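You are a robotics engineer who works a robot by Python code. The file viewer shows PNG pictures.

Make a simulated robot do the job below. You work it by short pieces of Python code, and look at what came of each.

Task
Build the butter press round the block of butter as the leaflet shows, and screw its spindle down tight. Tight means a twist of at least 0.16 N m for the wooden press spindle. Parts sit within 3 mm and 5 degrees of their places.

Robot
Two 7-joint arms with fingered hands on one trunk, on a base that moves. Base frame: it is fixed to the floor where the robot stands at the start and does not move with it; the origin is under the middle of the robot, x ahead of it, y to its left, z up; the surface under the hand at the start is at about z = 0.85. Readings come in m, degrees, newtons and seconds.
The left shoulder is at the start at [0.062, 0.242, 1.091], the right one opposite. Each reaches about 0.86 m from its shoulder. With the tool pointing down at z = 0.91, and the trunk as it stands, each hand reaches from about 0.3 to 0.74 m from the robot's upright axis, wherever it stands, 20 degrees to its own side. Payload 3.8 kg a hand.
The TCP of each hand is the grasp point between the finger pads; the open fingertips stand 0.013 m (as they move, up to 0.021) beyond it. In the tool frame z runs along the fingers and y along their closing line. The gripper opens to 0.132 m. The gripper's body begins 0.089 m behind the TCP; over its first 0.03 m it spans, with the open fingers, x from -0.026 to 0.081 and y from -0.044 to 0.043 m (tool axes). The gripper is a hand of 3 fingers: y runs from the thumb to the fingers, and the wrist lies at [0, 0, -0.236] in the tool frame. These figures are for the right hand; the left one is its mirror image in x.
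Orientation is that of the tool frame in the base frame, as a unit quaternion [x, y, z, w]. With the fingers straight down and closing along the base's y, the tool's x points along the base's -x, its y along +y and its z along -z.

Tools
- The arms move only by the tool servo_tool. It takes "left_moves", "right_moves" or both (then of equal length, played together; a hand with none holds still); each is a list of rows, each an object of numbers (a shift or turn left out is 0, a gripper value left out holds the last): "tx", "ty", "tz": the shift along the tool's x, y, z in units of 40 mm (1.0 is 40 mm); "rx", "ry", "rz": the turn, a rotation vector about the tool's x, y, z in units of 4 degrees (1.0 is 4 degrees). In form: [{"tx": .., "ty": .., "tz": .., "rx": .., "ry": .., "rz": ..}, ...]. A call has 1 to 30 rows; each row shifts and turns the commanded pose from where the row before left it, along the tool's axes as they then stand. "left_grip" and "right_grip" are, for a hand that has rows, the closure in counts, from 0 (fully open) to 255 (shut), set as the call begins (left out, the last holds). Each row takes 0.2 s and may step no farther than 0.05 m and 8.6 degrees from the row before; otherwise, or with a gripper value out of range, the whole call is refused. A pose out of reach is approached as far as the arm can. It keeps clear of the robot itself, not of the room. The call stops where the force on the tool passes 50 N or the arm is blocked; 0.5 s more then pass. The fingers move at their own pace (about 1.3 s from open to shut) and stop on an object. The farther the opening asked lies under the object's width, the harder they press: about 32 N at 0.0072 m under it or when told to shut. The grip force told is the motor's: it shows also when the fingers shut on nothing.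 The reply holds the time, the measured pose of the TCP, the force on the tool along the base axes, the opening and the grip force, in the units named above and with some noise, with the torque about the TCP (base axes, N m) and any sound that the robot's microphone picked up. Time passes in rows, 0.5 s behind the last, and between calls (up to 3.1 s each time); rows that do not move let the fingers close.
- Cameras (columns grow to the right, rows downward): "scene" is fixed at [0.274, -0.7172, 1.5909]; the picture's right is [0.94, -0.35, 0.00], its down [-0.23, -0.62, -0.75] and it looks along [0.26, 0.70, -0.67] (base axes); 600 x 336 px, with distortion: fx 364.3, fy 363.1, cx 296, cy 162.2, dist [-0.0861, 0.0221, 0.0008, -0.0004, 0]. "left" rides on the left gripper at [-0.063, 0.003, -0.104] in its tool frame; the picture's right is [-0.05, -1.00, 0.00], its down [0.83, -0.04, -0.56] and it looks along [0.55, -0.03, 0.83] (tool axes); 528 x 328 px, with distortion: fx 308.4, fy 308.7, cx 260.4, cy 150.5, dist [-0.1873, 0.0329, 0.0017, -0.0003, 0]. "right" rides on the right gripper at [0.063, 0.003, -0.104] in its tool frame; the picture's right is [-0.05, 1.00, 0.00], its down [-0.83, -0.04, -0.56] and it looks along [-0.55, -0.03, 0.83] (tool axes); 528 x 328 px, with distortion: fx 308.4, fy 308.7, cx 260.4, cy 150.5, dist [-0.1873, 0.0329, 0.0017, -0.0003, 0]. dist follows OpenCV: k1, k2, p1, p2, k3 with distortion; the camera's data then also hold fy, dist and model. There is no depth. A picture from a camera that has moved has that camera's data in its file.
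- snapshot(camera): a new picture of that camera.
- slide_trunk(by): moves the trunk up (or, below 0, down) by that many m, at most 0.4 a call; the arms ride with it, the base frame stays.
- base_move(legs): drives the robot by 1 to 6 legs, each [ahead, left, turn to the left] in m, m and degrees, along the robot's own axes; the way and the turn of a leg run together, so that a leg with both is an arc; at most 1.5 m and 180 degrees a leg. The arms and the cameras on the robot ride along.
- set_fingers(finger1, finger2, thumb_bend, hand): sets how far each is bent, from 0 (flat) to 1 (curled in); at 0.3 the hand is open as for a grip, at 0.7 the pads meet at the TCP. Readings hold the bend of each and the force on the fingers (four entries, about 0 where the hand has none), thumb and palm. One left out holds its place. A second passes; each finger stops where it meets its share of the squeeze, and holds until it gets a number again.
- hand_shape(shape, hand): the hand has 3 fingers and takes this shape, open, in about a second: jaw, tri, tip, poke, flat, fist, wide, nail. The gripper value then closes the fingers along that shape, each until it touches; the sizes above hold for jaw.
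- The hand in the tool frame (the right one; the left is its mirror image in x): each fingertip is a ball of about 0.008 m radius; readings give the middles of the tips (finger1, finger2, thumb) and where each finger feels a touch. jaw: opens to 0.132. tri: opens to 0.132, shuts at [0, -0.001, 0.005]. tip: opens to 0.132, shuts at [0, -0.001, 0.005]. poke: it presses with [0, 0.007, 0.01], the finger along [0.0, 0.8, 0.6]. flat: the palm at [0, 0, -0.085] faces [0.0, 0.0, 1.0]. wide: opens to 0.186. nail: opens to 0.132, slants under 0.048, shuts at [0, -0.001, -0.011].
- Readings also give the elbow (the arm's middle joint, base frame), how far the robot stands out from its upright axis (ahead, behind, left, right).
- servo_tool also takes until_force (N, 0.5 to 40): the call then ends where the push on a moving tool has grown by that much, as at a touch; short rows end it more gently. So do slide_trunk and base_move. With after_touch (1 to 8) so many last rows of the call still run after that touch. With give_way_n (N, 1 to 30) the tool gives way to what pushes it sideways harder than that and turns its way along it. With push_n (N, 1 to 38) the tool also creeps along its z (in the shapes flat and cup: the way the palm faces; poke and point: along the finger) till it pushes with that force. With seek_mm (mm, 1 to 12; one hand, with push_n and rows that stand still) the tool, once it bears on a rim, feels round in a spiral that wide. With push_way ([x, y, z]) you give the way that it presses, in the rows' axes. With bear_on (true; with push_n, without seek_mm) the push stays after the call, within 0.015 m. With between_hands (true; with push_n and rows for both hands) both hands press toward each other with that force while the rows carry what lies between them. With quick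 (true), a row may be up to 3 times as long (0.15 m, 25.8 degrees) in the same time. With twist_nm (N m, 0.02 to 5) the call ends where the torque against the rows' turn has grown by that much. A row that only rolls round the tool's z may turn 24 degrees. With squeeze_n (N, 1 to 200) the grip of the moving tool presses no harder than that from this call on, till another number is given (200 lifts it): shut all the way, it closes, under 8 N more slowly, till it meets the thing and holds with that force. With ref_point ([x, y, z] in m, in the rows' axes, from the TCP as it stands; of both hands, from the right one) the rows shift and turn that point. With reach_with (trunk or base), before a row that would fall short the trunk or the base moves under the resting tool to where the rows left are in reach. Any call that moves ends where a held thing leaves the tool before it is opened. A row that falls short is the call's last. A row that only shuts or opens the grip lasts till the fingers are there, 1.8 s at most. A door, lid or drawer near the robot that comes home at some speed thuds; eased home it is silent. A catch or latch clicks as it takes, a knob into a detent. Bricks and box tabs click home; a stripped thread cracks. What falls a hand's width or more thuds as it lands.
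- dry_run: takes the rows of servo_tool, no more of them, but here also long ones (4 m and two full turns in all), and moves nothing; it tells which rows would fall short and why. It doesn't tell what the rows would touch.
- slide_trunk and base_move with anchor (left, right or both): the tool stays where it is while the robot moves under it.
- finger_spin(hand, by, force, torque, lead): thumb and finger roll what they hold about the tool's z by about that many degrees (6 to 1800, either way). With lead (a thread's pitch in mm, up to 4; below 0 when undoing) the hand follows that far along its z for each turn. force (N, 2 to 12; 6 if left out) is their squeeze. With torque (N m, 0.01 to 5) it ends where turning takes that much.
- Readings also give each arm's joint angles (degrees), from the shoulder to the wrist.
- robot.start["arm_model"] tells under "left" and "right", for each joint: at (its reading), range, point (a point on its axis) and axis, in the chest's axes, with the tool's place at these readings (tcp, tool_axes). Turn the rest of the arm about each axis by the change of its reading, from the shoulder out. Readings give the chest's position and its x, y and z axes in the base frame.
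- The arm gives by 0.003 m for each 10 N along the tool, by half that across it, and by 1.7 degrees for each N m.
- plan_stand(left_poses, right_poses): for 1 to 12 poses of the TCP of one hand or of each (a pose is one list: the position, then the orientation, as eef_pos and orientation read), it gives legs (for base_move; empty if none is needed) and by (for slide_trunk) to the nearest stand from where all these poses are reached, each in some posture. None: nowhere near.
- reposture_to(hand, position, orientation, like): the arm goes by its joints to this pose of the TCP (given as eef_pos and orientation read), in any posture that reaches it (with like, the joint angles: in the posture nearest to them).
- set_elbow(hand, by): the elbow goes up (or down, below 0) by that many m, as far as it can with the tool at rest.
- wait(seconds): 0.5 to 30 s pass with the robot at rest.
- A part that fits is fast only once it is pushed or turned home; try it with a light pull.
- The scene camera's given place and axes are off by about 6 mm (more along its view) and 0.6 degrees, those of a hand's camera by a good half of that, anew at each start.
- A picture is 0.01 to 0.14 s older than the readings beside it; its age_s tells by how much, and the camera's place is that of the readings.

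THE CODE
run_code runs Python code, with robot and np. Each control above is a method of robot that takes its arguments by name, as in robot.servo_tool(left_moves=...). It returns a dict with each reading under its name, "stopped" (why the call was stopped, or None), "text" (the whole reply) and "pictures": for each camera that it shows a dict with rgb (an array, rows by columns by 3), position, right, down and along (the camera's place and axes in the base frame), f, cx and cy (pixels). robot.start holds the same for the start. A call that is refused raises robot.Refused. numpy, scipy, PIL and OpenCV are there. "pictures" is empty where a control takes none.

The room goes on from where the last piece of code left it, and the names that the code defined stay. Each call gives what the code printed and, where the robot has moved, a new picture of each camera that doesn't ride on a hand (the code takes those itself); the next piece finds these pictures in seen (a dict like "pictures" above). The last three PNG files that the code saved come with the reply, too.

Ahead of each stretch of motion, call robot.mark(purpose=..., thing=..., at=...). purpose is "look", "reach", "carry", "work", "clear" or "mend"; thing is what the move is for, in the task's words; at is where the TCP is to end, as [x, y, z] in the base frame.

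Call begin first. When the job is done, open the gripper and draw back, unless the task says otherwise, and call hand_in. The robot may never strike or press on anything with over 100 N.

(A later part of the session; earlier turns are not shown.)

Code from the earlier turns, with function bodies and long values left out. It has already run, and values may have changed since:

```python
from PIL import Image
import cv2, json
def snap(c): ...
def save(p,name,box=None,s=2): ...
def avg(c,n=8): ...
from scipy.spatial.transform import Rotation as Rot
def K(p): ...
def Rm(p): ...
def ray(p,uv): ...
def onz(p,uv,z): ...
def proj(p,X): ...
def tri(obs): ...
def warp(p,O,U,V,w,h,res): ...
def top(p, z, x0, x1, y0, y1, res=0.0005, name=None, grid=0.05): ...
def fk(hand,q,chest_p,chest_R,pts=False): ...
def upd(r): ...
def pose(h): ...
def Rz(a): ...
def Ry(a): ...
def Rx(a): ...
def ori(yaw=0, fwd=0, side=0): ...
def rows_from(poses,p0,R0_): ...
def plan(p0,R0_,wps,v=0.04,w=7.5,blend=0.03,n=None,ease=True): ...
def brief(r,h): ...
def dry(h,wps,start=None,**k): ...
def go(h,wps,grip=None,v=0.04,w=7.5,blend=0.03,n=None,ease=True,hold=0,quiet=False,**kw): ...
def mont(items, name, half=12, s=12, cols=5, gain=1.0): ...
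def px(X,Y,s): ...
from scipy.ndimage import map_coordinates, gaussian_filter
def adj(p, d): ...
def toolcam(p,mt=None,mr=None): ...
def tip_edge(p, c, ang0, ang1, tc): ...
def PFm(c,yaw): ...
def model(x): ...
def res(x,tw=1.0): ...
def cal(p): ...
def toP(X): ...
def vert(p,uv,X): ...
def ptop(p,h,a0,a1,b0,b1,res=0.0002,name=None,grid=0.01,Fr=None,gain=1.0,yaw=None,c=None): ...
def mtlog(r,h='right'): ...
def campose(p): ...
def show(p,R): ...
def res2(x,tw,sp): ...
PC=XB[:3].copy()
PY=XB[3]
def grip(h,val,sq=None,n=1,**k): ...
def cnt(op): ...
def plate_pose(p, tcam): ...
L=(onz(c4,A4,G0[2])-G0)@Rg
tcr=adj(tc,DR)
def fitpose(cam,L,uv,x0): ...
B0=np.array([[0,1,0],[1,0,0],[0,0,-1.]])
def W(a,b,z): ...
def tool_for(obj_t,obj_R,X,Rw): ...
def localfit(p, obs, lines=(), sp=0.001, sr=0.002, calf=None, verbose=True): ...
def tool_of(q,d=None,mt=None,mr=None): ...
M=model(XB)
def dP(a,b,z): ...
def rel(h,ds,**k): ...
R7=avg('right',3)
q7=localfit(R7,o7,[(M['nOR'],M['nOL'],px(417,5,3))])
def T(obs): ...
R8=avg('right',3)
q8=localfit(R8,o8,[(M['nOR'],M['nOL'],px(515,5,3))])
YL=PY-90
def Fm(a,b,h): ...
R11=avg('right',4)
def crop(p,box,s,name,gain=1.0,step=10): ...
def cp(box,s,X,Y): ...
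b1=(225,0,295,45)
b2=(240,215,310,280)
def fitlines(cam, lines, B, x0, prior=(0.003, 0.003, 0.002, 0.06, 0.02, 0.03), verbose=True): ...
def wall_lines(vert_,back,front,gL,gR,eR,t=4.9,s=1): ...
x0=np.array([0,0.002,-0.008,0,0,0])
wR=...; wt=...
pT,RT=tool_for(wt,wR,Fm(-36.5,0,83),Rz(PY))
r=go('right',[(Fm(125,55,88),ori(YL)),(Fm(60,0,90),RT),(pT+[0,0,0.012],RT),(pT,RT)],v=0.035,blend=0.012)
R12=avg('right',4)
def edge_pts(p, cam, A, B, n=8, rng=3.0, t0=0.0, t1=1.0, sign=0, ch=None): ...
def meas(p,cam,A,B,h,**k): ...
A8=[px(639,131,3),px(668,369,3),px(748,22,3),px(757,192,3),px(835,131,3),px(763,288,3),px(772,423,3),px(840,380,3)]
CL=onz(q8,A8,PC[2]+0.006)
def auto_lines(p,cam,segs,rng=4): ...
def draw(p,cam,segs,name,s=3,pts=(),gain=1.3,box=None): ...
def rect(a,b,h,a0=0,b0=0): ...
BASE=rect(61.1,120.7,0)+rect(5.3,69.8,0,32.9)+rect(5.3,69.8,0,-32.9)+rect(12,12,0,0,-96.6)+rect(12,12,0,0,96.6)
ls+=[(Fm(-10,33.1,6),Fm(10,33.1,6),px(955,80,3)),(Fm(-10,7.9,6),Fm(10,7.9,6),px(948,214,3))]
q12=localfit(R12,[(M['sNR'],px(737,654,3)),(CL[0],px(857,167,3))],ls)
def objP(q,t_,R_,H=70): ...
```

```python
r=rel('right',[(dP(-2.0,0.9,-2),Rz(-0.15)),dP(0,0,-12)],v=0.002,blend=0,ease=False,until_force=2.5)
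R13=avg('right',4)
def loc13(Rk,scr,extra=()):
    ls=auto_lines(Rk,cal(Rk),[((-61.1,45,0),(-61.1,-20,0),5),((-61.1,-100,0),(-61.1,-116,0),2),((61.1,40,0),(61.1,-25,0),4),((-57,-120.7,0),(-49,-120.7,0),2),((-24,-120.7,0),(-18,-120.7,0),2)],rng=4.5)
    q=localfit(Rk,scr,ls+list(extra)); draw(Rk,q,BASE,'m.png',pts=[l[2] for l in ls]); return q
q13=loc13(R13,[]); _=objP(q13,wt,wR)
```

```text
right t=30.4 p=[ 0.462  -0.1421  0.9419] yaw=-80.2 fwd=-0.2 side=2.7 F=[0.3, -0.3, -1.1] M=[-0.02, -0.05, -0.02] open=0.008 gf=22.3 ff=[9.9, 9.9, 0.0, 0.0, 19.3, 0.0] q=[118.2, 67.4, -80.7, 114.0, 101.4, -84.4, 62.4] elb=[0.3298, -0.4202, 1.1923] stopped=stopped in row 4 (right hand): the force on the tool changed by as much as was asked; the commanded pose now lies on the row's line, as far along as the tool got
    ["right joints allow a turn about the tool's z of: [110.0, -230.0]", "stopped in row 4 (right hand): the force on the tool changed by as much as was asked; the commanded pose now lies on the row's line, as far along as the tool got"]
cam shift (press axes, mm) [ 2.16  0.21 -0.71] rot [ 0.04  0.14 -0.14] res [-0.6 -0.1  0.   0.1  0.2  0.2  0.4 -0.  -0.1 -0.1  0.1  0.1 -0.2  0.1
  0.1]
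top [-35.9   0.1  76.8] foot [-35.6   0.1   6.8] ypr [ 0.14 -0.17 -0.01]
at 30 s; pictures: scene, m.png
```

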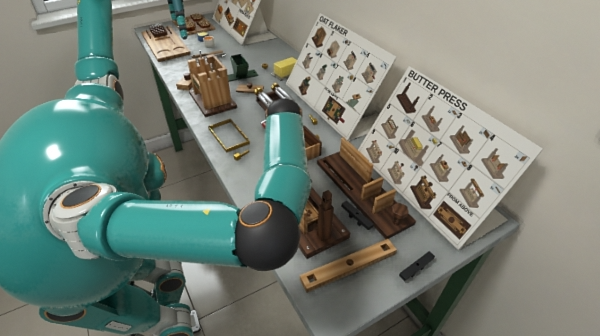

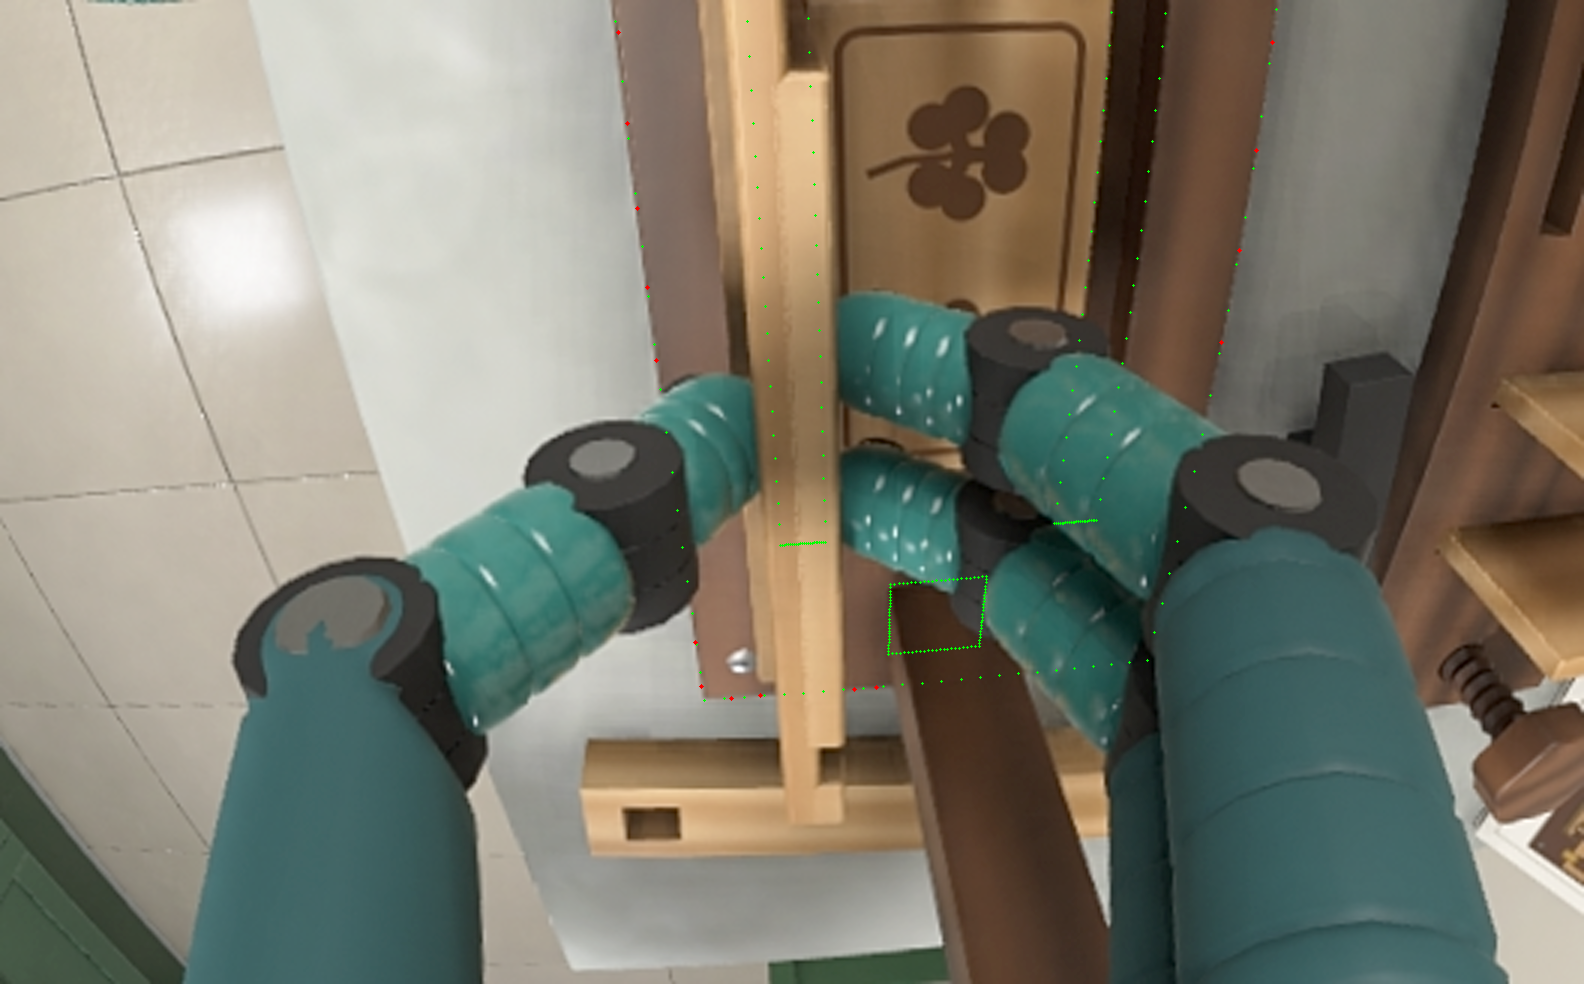

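```python
Image.fromarray(np.vstack([np.hstack([crop(q,b,11,None,gain=1.4) for q in (R12,R13)]) for b in (b1,b2)])).save('m2.png')
```

```text
at 30 s; pictures: m2.png
```

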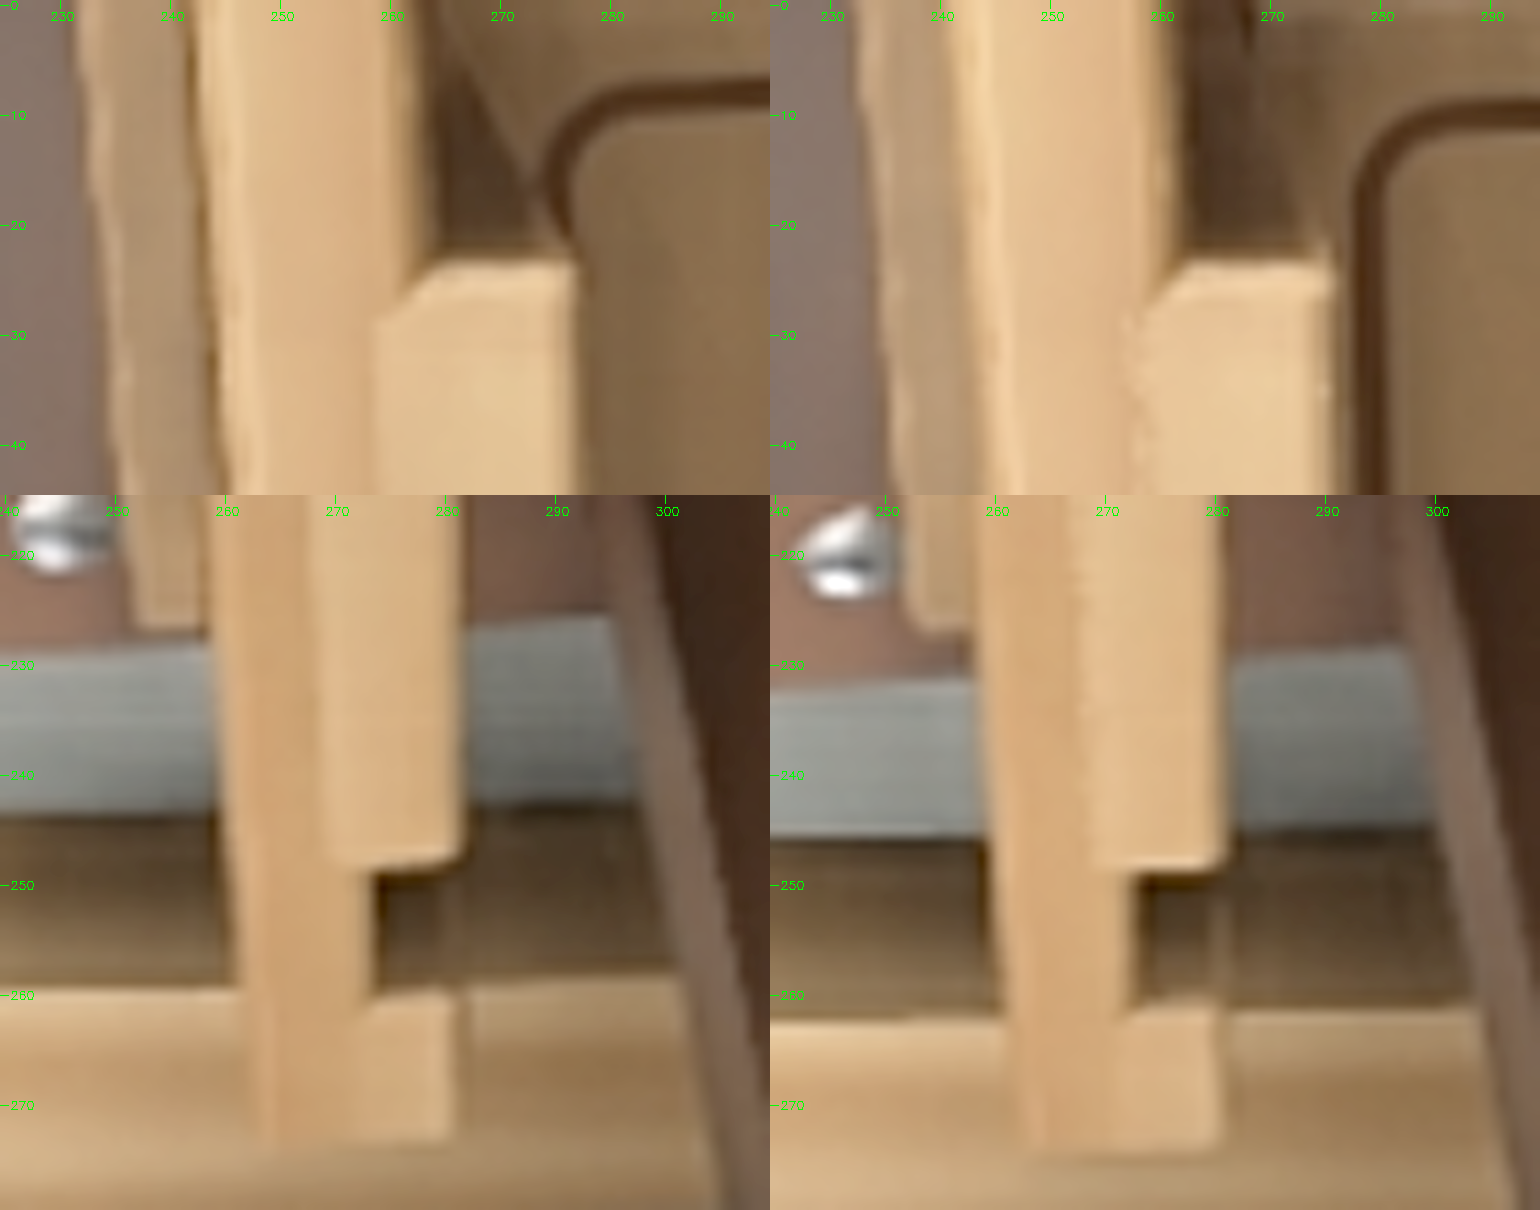

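```python
wt2,wR2=fitlines(tcr,wall_lines([(275.4,21.5),(268.9,3.5)],[(277,44),(281.3,240),(281.6,268)],[(240.6,2),(244.5,44),(257.6,218),(262.3,270)],[(270,22.7)],[(277,248.6)],[(272,274.2)]),B0,x0)
_=objP(q13,wt2,wR2,71.5)
print(toP(onz(q13,px(868,174,3),PC[2]+0.006))*1000, toP(CL[0])*1000)
print(toP(onz(q13,[(268.7,1),px(1110,20,3),px(1087,300,3)],PC[2]+0.006))*1000)
```

```text
[-0.71  1.22 -8.94] [ 0.47 -0.47 -0.25] res [-0.2  0.   0.3  0.  -0.1 -0.4  0.3 -0.2  0.2 -0.  -0.2  0.3]
top [-36.3   0.2  77.2] foot [-33.5   0.    5.7] ypr [ 0.2  -2.21 -0.13]
[-18.19138196  18.22228056   6.        ] [-19.27063358  17.93381461   6.        ]
[[-28.07449992  48.50746021   6.        ]
 [ 25.0997704   44.83495081   6.        ]
 [ 25.92701643  -9.25347582   6.        ]]
at 30 s; pictures: none, as the robot has not moved
```

```python
b3=(490,30,528,90)
Image.fromarray(np.hstack([crop(R12,b3,14,None,gain=2.2),crop(R13,b3,14,None,gain=2.2)])).save('m2.png')
crop(R7,(300,190,350,240),16,'m.png',gain=2.2)
_=ptop(q12,-0.0025,0.13,0.18,-0.02,0.09,0.0001,'t.png',gain=2.2)
```

```text
at 30 s; pictures: m2.png, m.png, t.png
```

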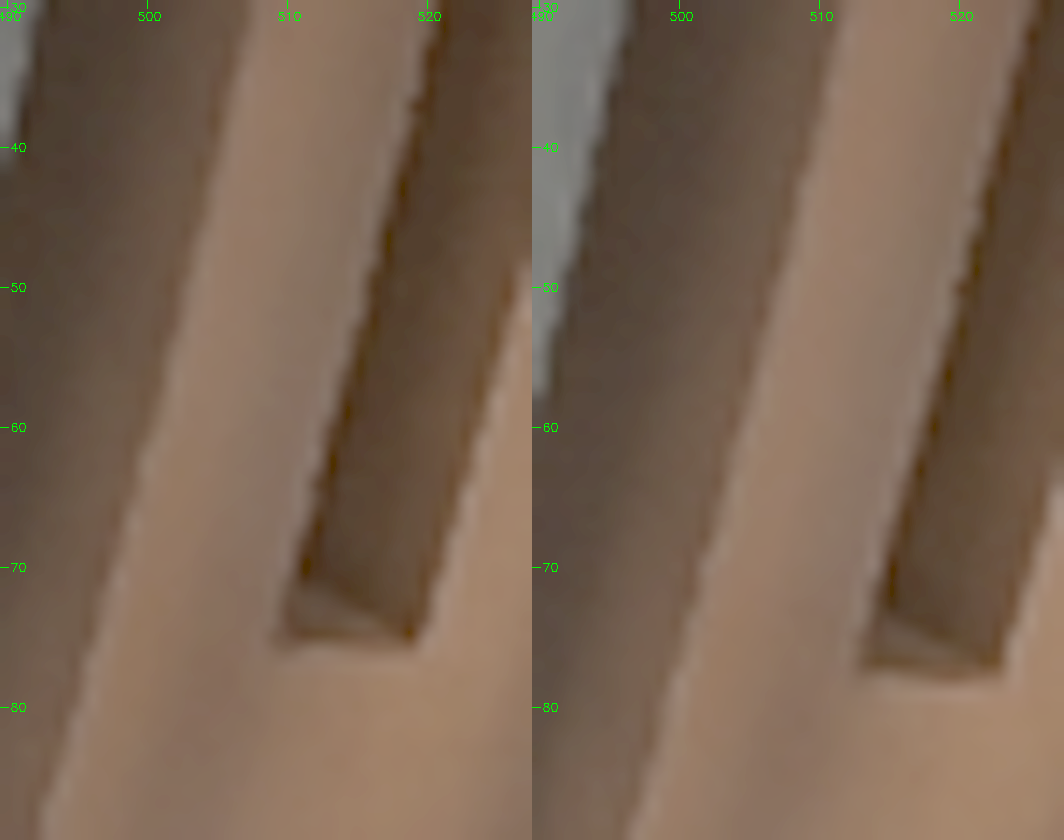

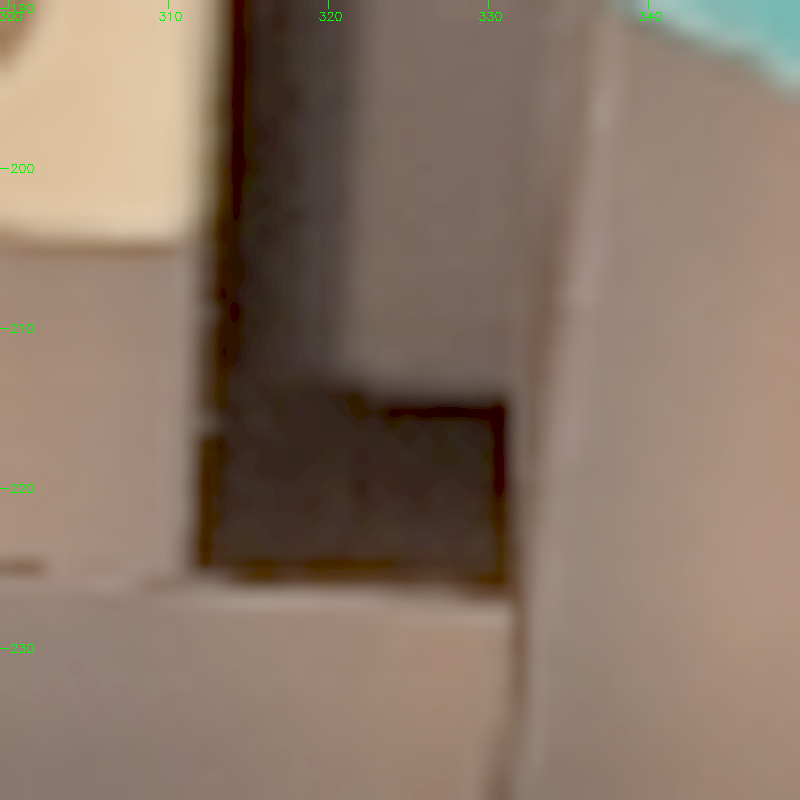

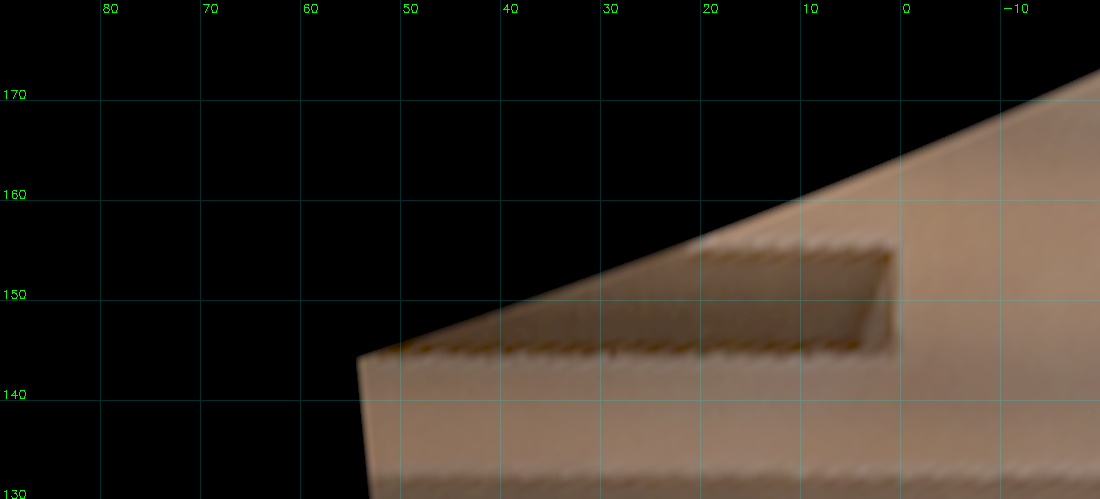

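```python
def moveobj(h,q,t_,R_,X,Rw,extra=(),d=None,**k):
    # relative move that takes the held thing from its seen pose to (X,Rw)
    p,R=tool_of(q) if d is None else tool_of(q,*d); pT,RT=tool_for(t_,R_,X,Rw); print('shift',((pT-p)@Rz(PY)*1000).round(1),'turn',np.degrees(Rot.from_matrix(RT@R.T).as_rotvec()@Rz(PY)).round(2))
    return rel(h,[(pT-p,RT@R.T)]+list(extra),**k)
r=moveobj('right',q13,wt2,wR2,Fm(-33.0,0.1,76.8),Rz(PY)@Ry(-0.5),extra=[dP(0,0,-13)],v=0.002,w=1.5,blend=0,ease=False,until_force=5)
R14=avg('right',4); q14=loc13(R14,[]); _=objP(q14,wt2,wR2,76.5)
Image.fromarray(np.vstack([np.hstack([crop(q,b,11,None,gain=1.4) for q in (R13,R14)]) for b in (b1,b2)])).save('m2.png')
```

```text
shift [ 3.  -0.1 -0.3] turn [ 0.12  1.71 -0.2 ]
right t=32.8 p=[ 0.4643 -0.1425  0.9338] yaw=-80.2 fwd=-0.5 side=0.9 F=[0.0, -0.4, 0.4] M=[0.01, 0.0, -0.01] open=0.0083 gf=22.4 ff=[9.9, 10.4, 0.1, 0.1, 20.3, 0.0] q=[117.1, 66.3, -80.9, 111.9, 102.1, -84.5, 61.1] elb=[0.3415, -0.416, 1.187] stopped=stopped in row 9 (right hand): the force on the tool changed by as much as was asked; the commanded pose now lies on the row's line, as far along as the tool got
    ["right joints allow a turn about the tool's z of: [110.0, -230.0]", "stopped in row 9 (right hand): the force on the tool changed by as much as was asked; the commanded pose now lies on the row's line, as far along as the tool got"]
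cam shift (press axes, mm) [ 2.05  0.02 -1.73] rot [ 0.05  0.05 -0.05] res [-0.2 -0.1  0.1  0.1  0.1  0.1  0.2  0.3 -0.3 -0.1 -0.1 -0.2 -0.   0.1
  0.1]
top [-32.8   0.4  69.1] foot [-32.2   0.6  -7.4] ypr [ 0.17 -0.5   0.17]
at 33 s; pictures: scene, m.png, m2.png
```

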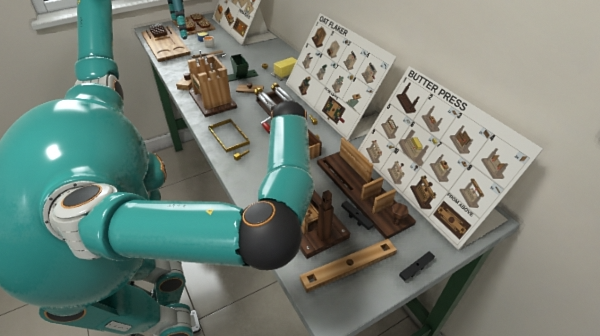

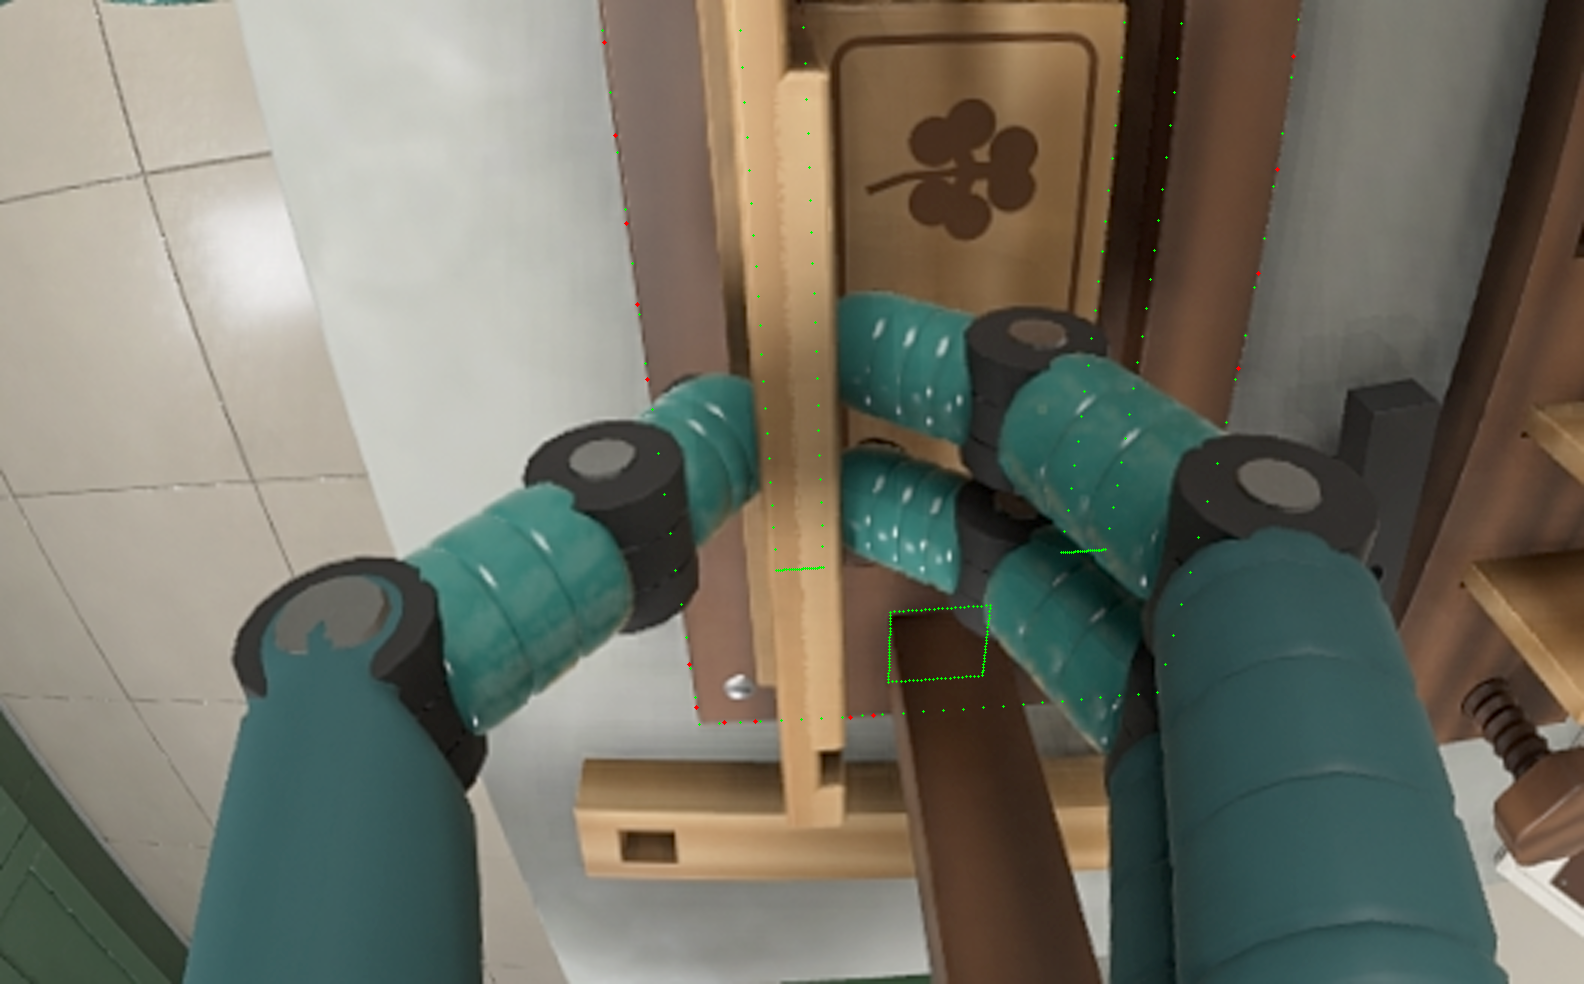

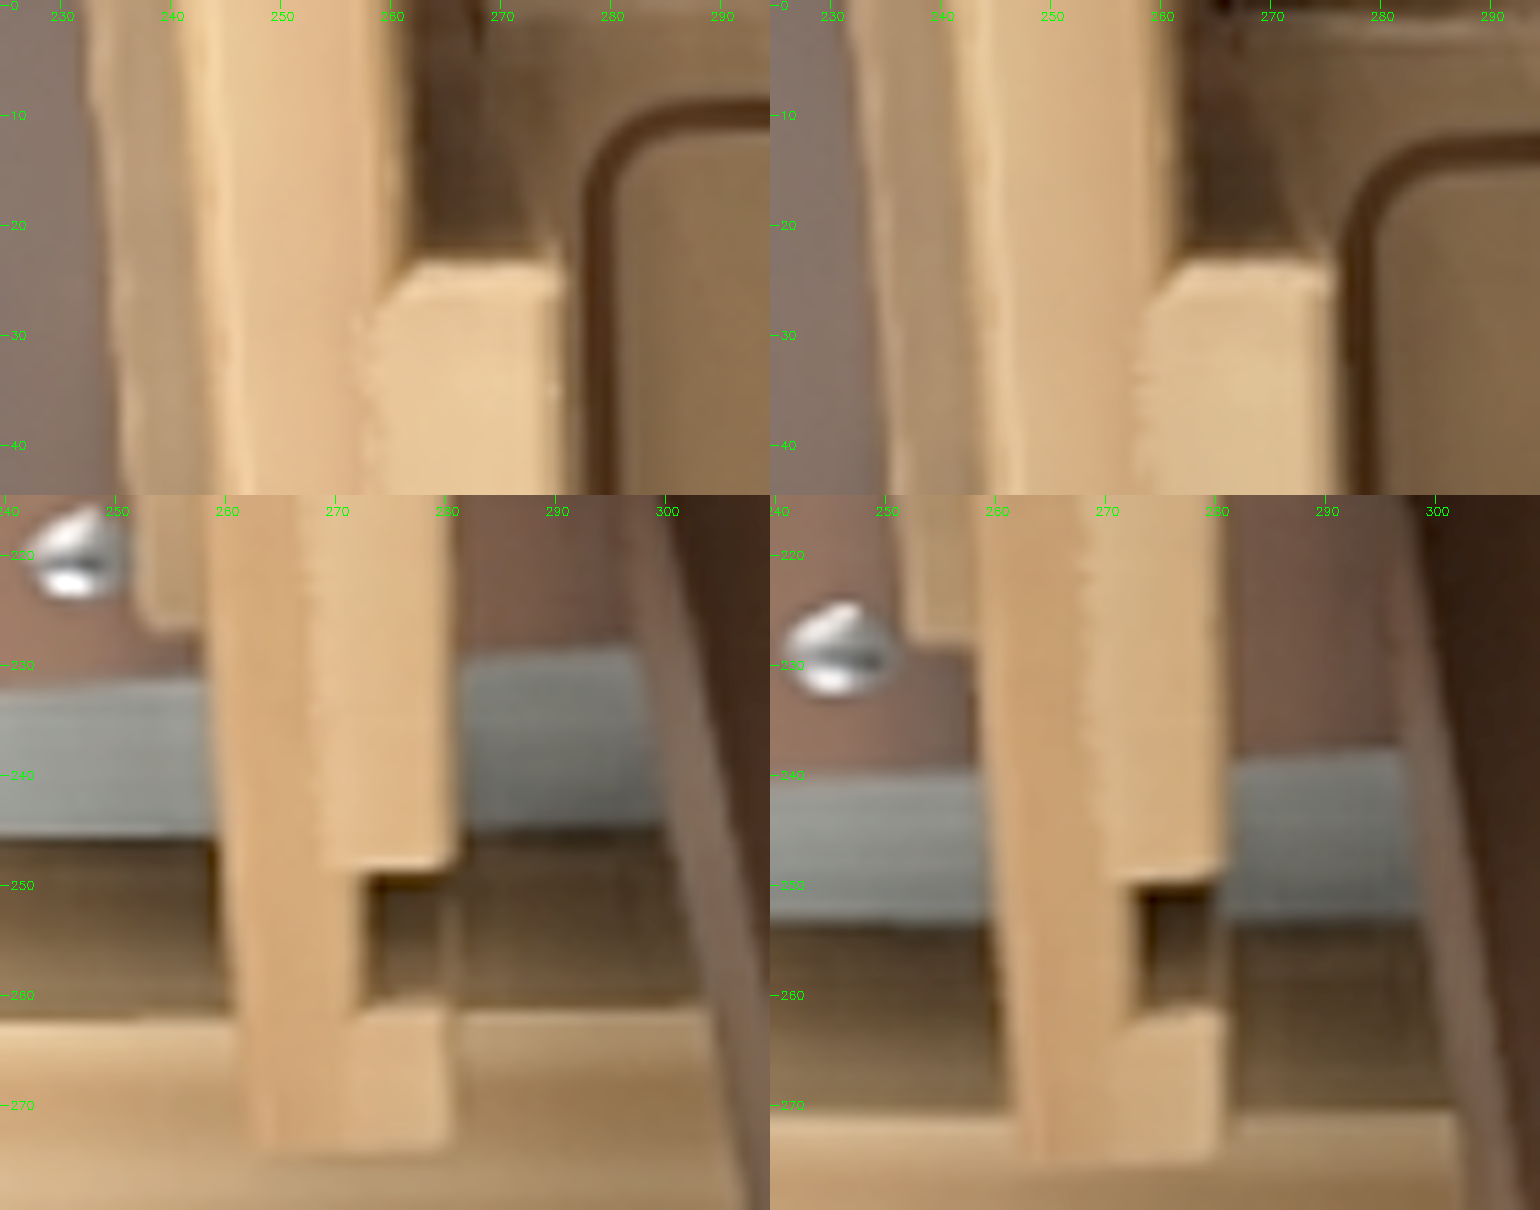

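```python
robot.mark(purpose='work',thing='first long wall, pressed home',at=list(Fm(-34,0,60)))
r=upd(robot.servo_tool(right_moves=[dict(tx=0.)]*4,push_n=9)); brief(r,'right')
R15=avg('right',4); q15=loc13(R15,[]); _=objP(q15,wt2,wR2,76.5)
Image.fromarray(np.vstack([np.hstack([crop(q,b,11,None,gain=1.4) for q in (R14,R15)]) for b in (b1,b2)])).save('m2.png')
```

```text
right t=33.8 p=[ 0.4647 -0.1415  0.9342] yaw=-80.2 fwd=-0.6 side=1.1 F=[0.5, -2.4, 9.3] M=[-0.03, -0.05, 0.01] open=0.0084 gf=22.0 ff=[10.5, 11.0, 0.0, 0.0, 21.9, 0.0] q=[116.9, 66.3, -80.8, 112.0, 101.8, -84.4, 61.2] elb=[0.3415, -0.416, 1.187] stopped=None
    ["right joints allow a turn about the tool's z of: [110.0, -230.0]"]
cam shift (press axes, mm) [ 0.34  0.06 -2.84] rot [ 0.03 -0.01 -0.02] res [ 0.2  0.1  0.  -0.1  0.1 -0.2  0.2  0.  -0.1 -0.1 -0.1 -0.  -7.2  0.7
  0.2]
top [-32.9  -0.1  68.2] foot [-31.9   0.1  -8.3] ypr [ 0.06 -0.75  0.16]
at 34 s; pictures: scene, m.png, m2.png
```

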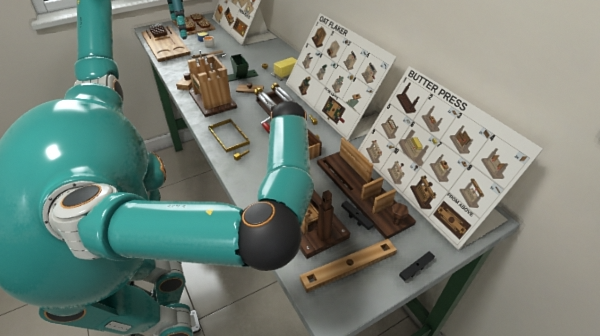

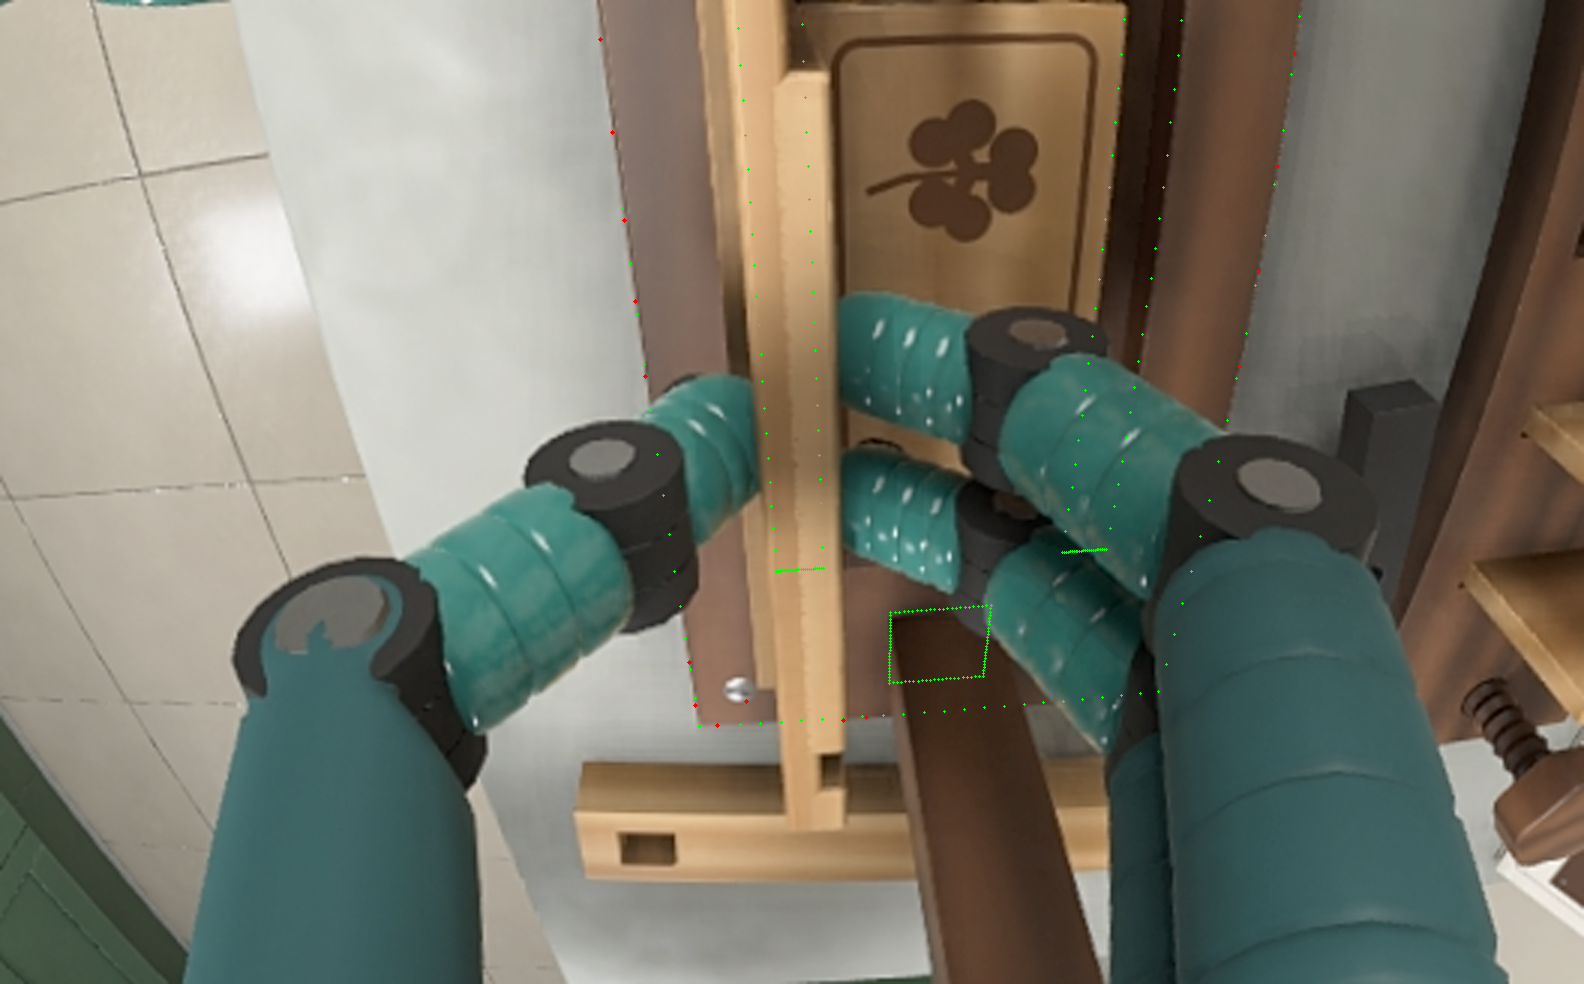

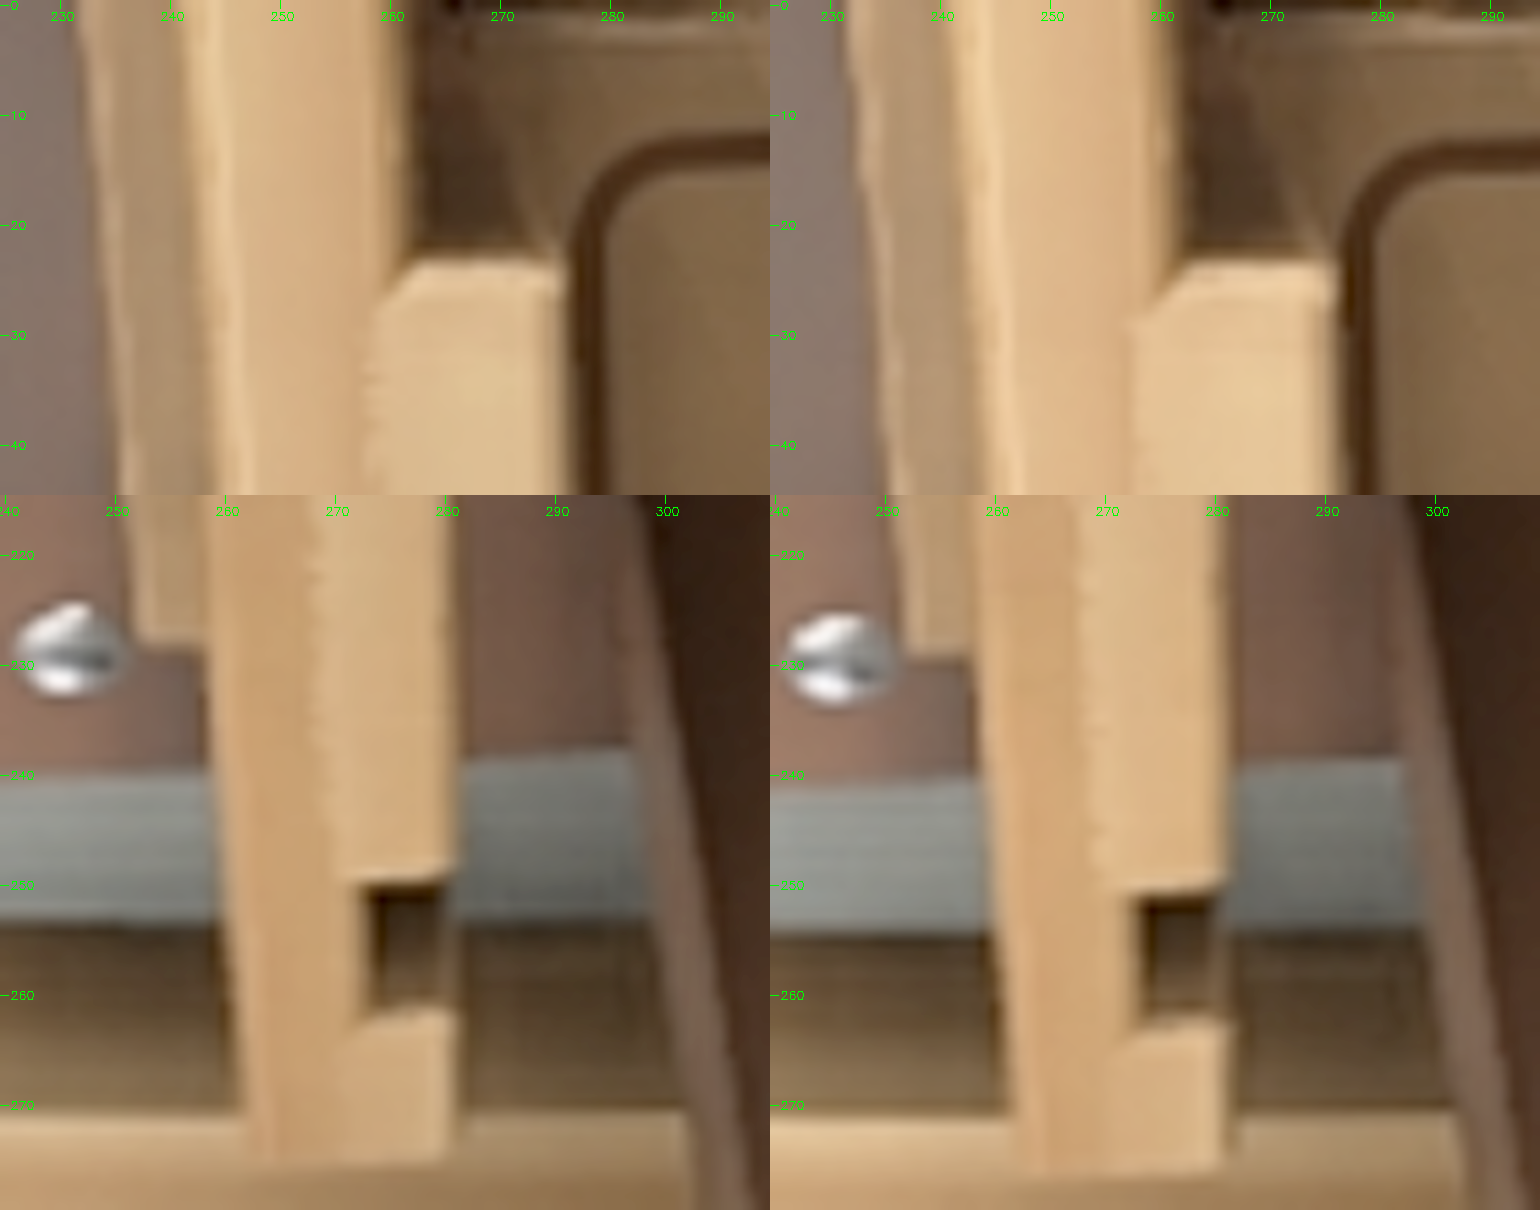

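```python
robot.mark(purpose='reach',thing='second long wall in the rack',at=list(Fm(214,69,50)))
p,R=pose('right')
wp=[(p+[0,0,0.004],None),(p+[0,0,0.035],None),(Fm(20,0,103),ori(YL)),(Fm(120,30,105),ori(YL)),(Fm(213,69,95),ori(YL)),(Fm(213,69,80),ori(YL))]
dry('right',wp)
r=grip('right',cnt(0.03))
r=go('right',wp[1:],blend=0.012)
R16=avg('right',4); save(R16,'r.png',None,3)
_=ptop(cal(R16),0.058,0.14,0.25,-0.15,0.13,0.00018,'t.png',gain=1.2)
```

```text
10 right hand would fall short: row 8, 9 (row 8: the arm is stretched; short by 0.014 m and 0.0 degrees; no clear posture reaches the last pose from here; it does with the base 0.1 m ahead and 0.0 to the left; it does with the tool turned by [24.0, -17.0, 0.0] degrees about the base axes; with reach_with the robot looks for a place from which the rows are in reach)
right fingertips at the last pose, as now bent (base frame): [[0.709, -0.02, 0.943], [0.712, -0.044, 0.943], [0.691, -0.035, 0.944]]
right t=35.7 p=[ 0.4648 -0.1416  0.9347] yaw=-80.2 fwd=-0.7 side=1.0 F=[-0.7, 0.7, -0.4] M=[-0.02, 0.02, 0.04] open=0.0295 gf=0.1 ff=[0.0, 0.0, 0.0, 0.0, 0.0, 0.0] q=[117.0, 66.3, -80.7, 111.9, 102.0, -84.6, 61.1] elb=[0.3415, -0.416, 1.187] stopped=None
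    ["right joints allow a turn about the tool's z of: [110.0, -230.0]"]
   tips [[0.0125, 0.022, 0.0045], [-0.0122, 0.0218, 0.0052], [0.0006, -0.0246, 0.0035]]
right t=38.1 p=[ 0.6703 -0.0514  0.9658] yaw=-80.3 fwd=0.0 side=0.3 F=[-0.1, -0.4, -1.0] M=[0.04, -0.01, -0.01] open=0.0297 gf=0.1 ff=[0.0, 0.0, 0.0, 0.0, 0.1, 0.1] q=[122.8, 16.4, -74.7, 14.6, 92.5, -97.1, 15.0] elb=[0.3902, -0.1483, 1.1593] stopped=None
    ['right hand out of reach, approached as far as the arm can: row 8 (row 8: the arm is stretched; short by 0.013 m and 0.0 degrees)', "right joints allow a turn about the tool's z of: [160.0, -190.0]"]
at 38 s; pictures: scene, r.png, t.png
```

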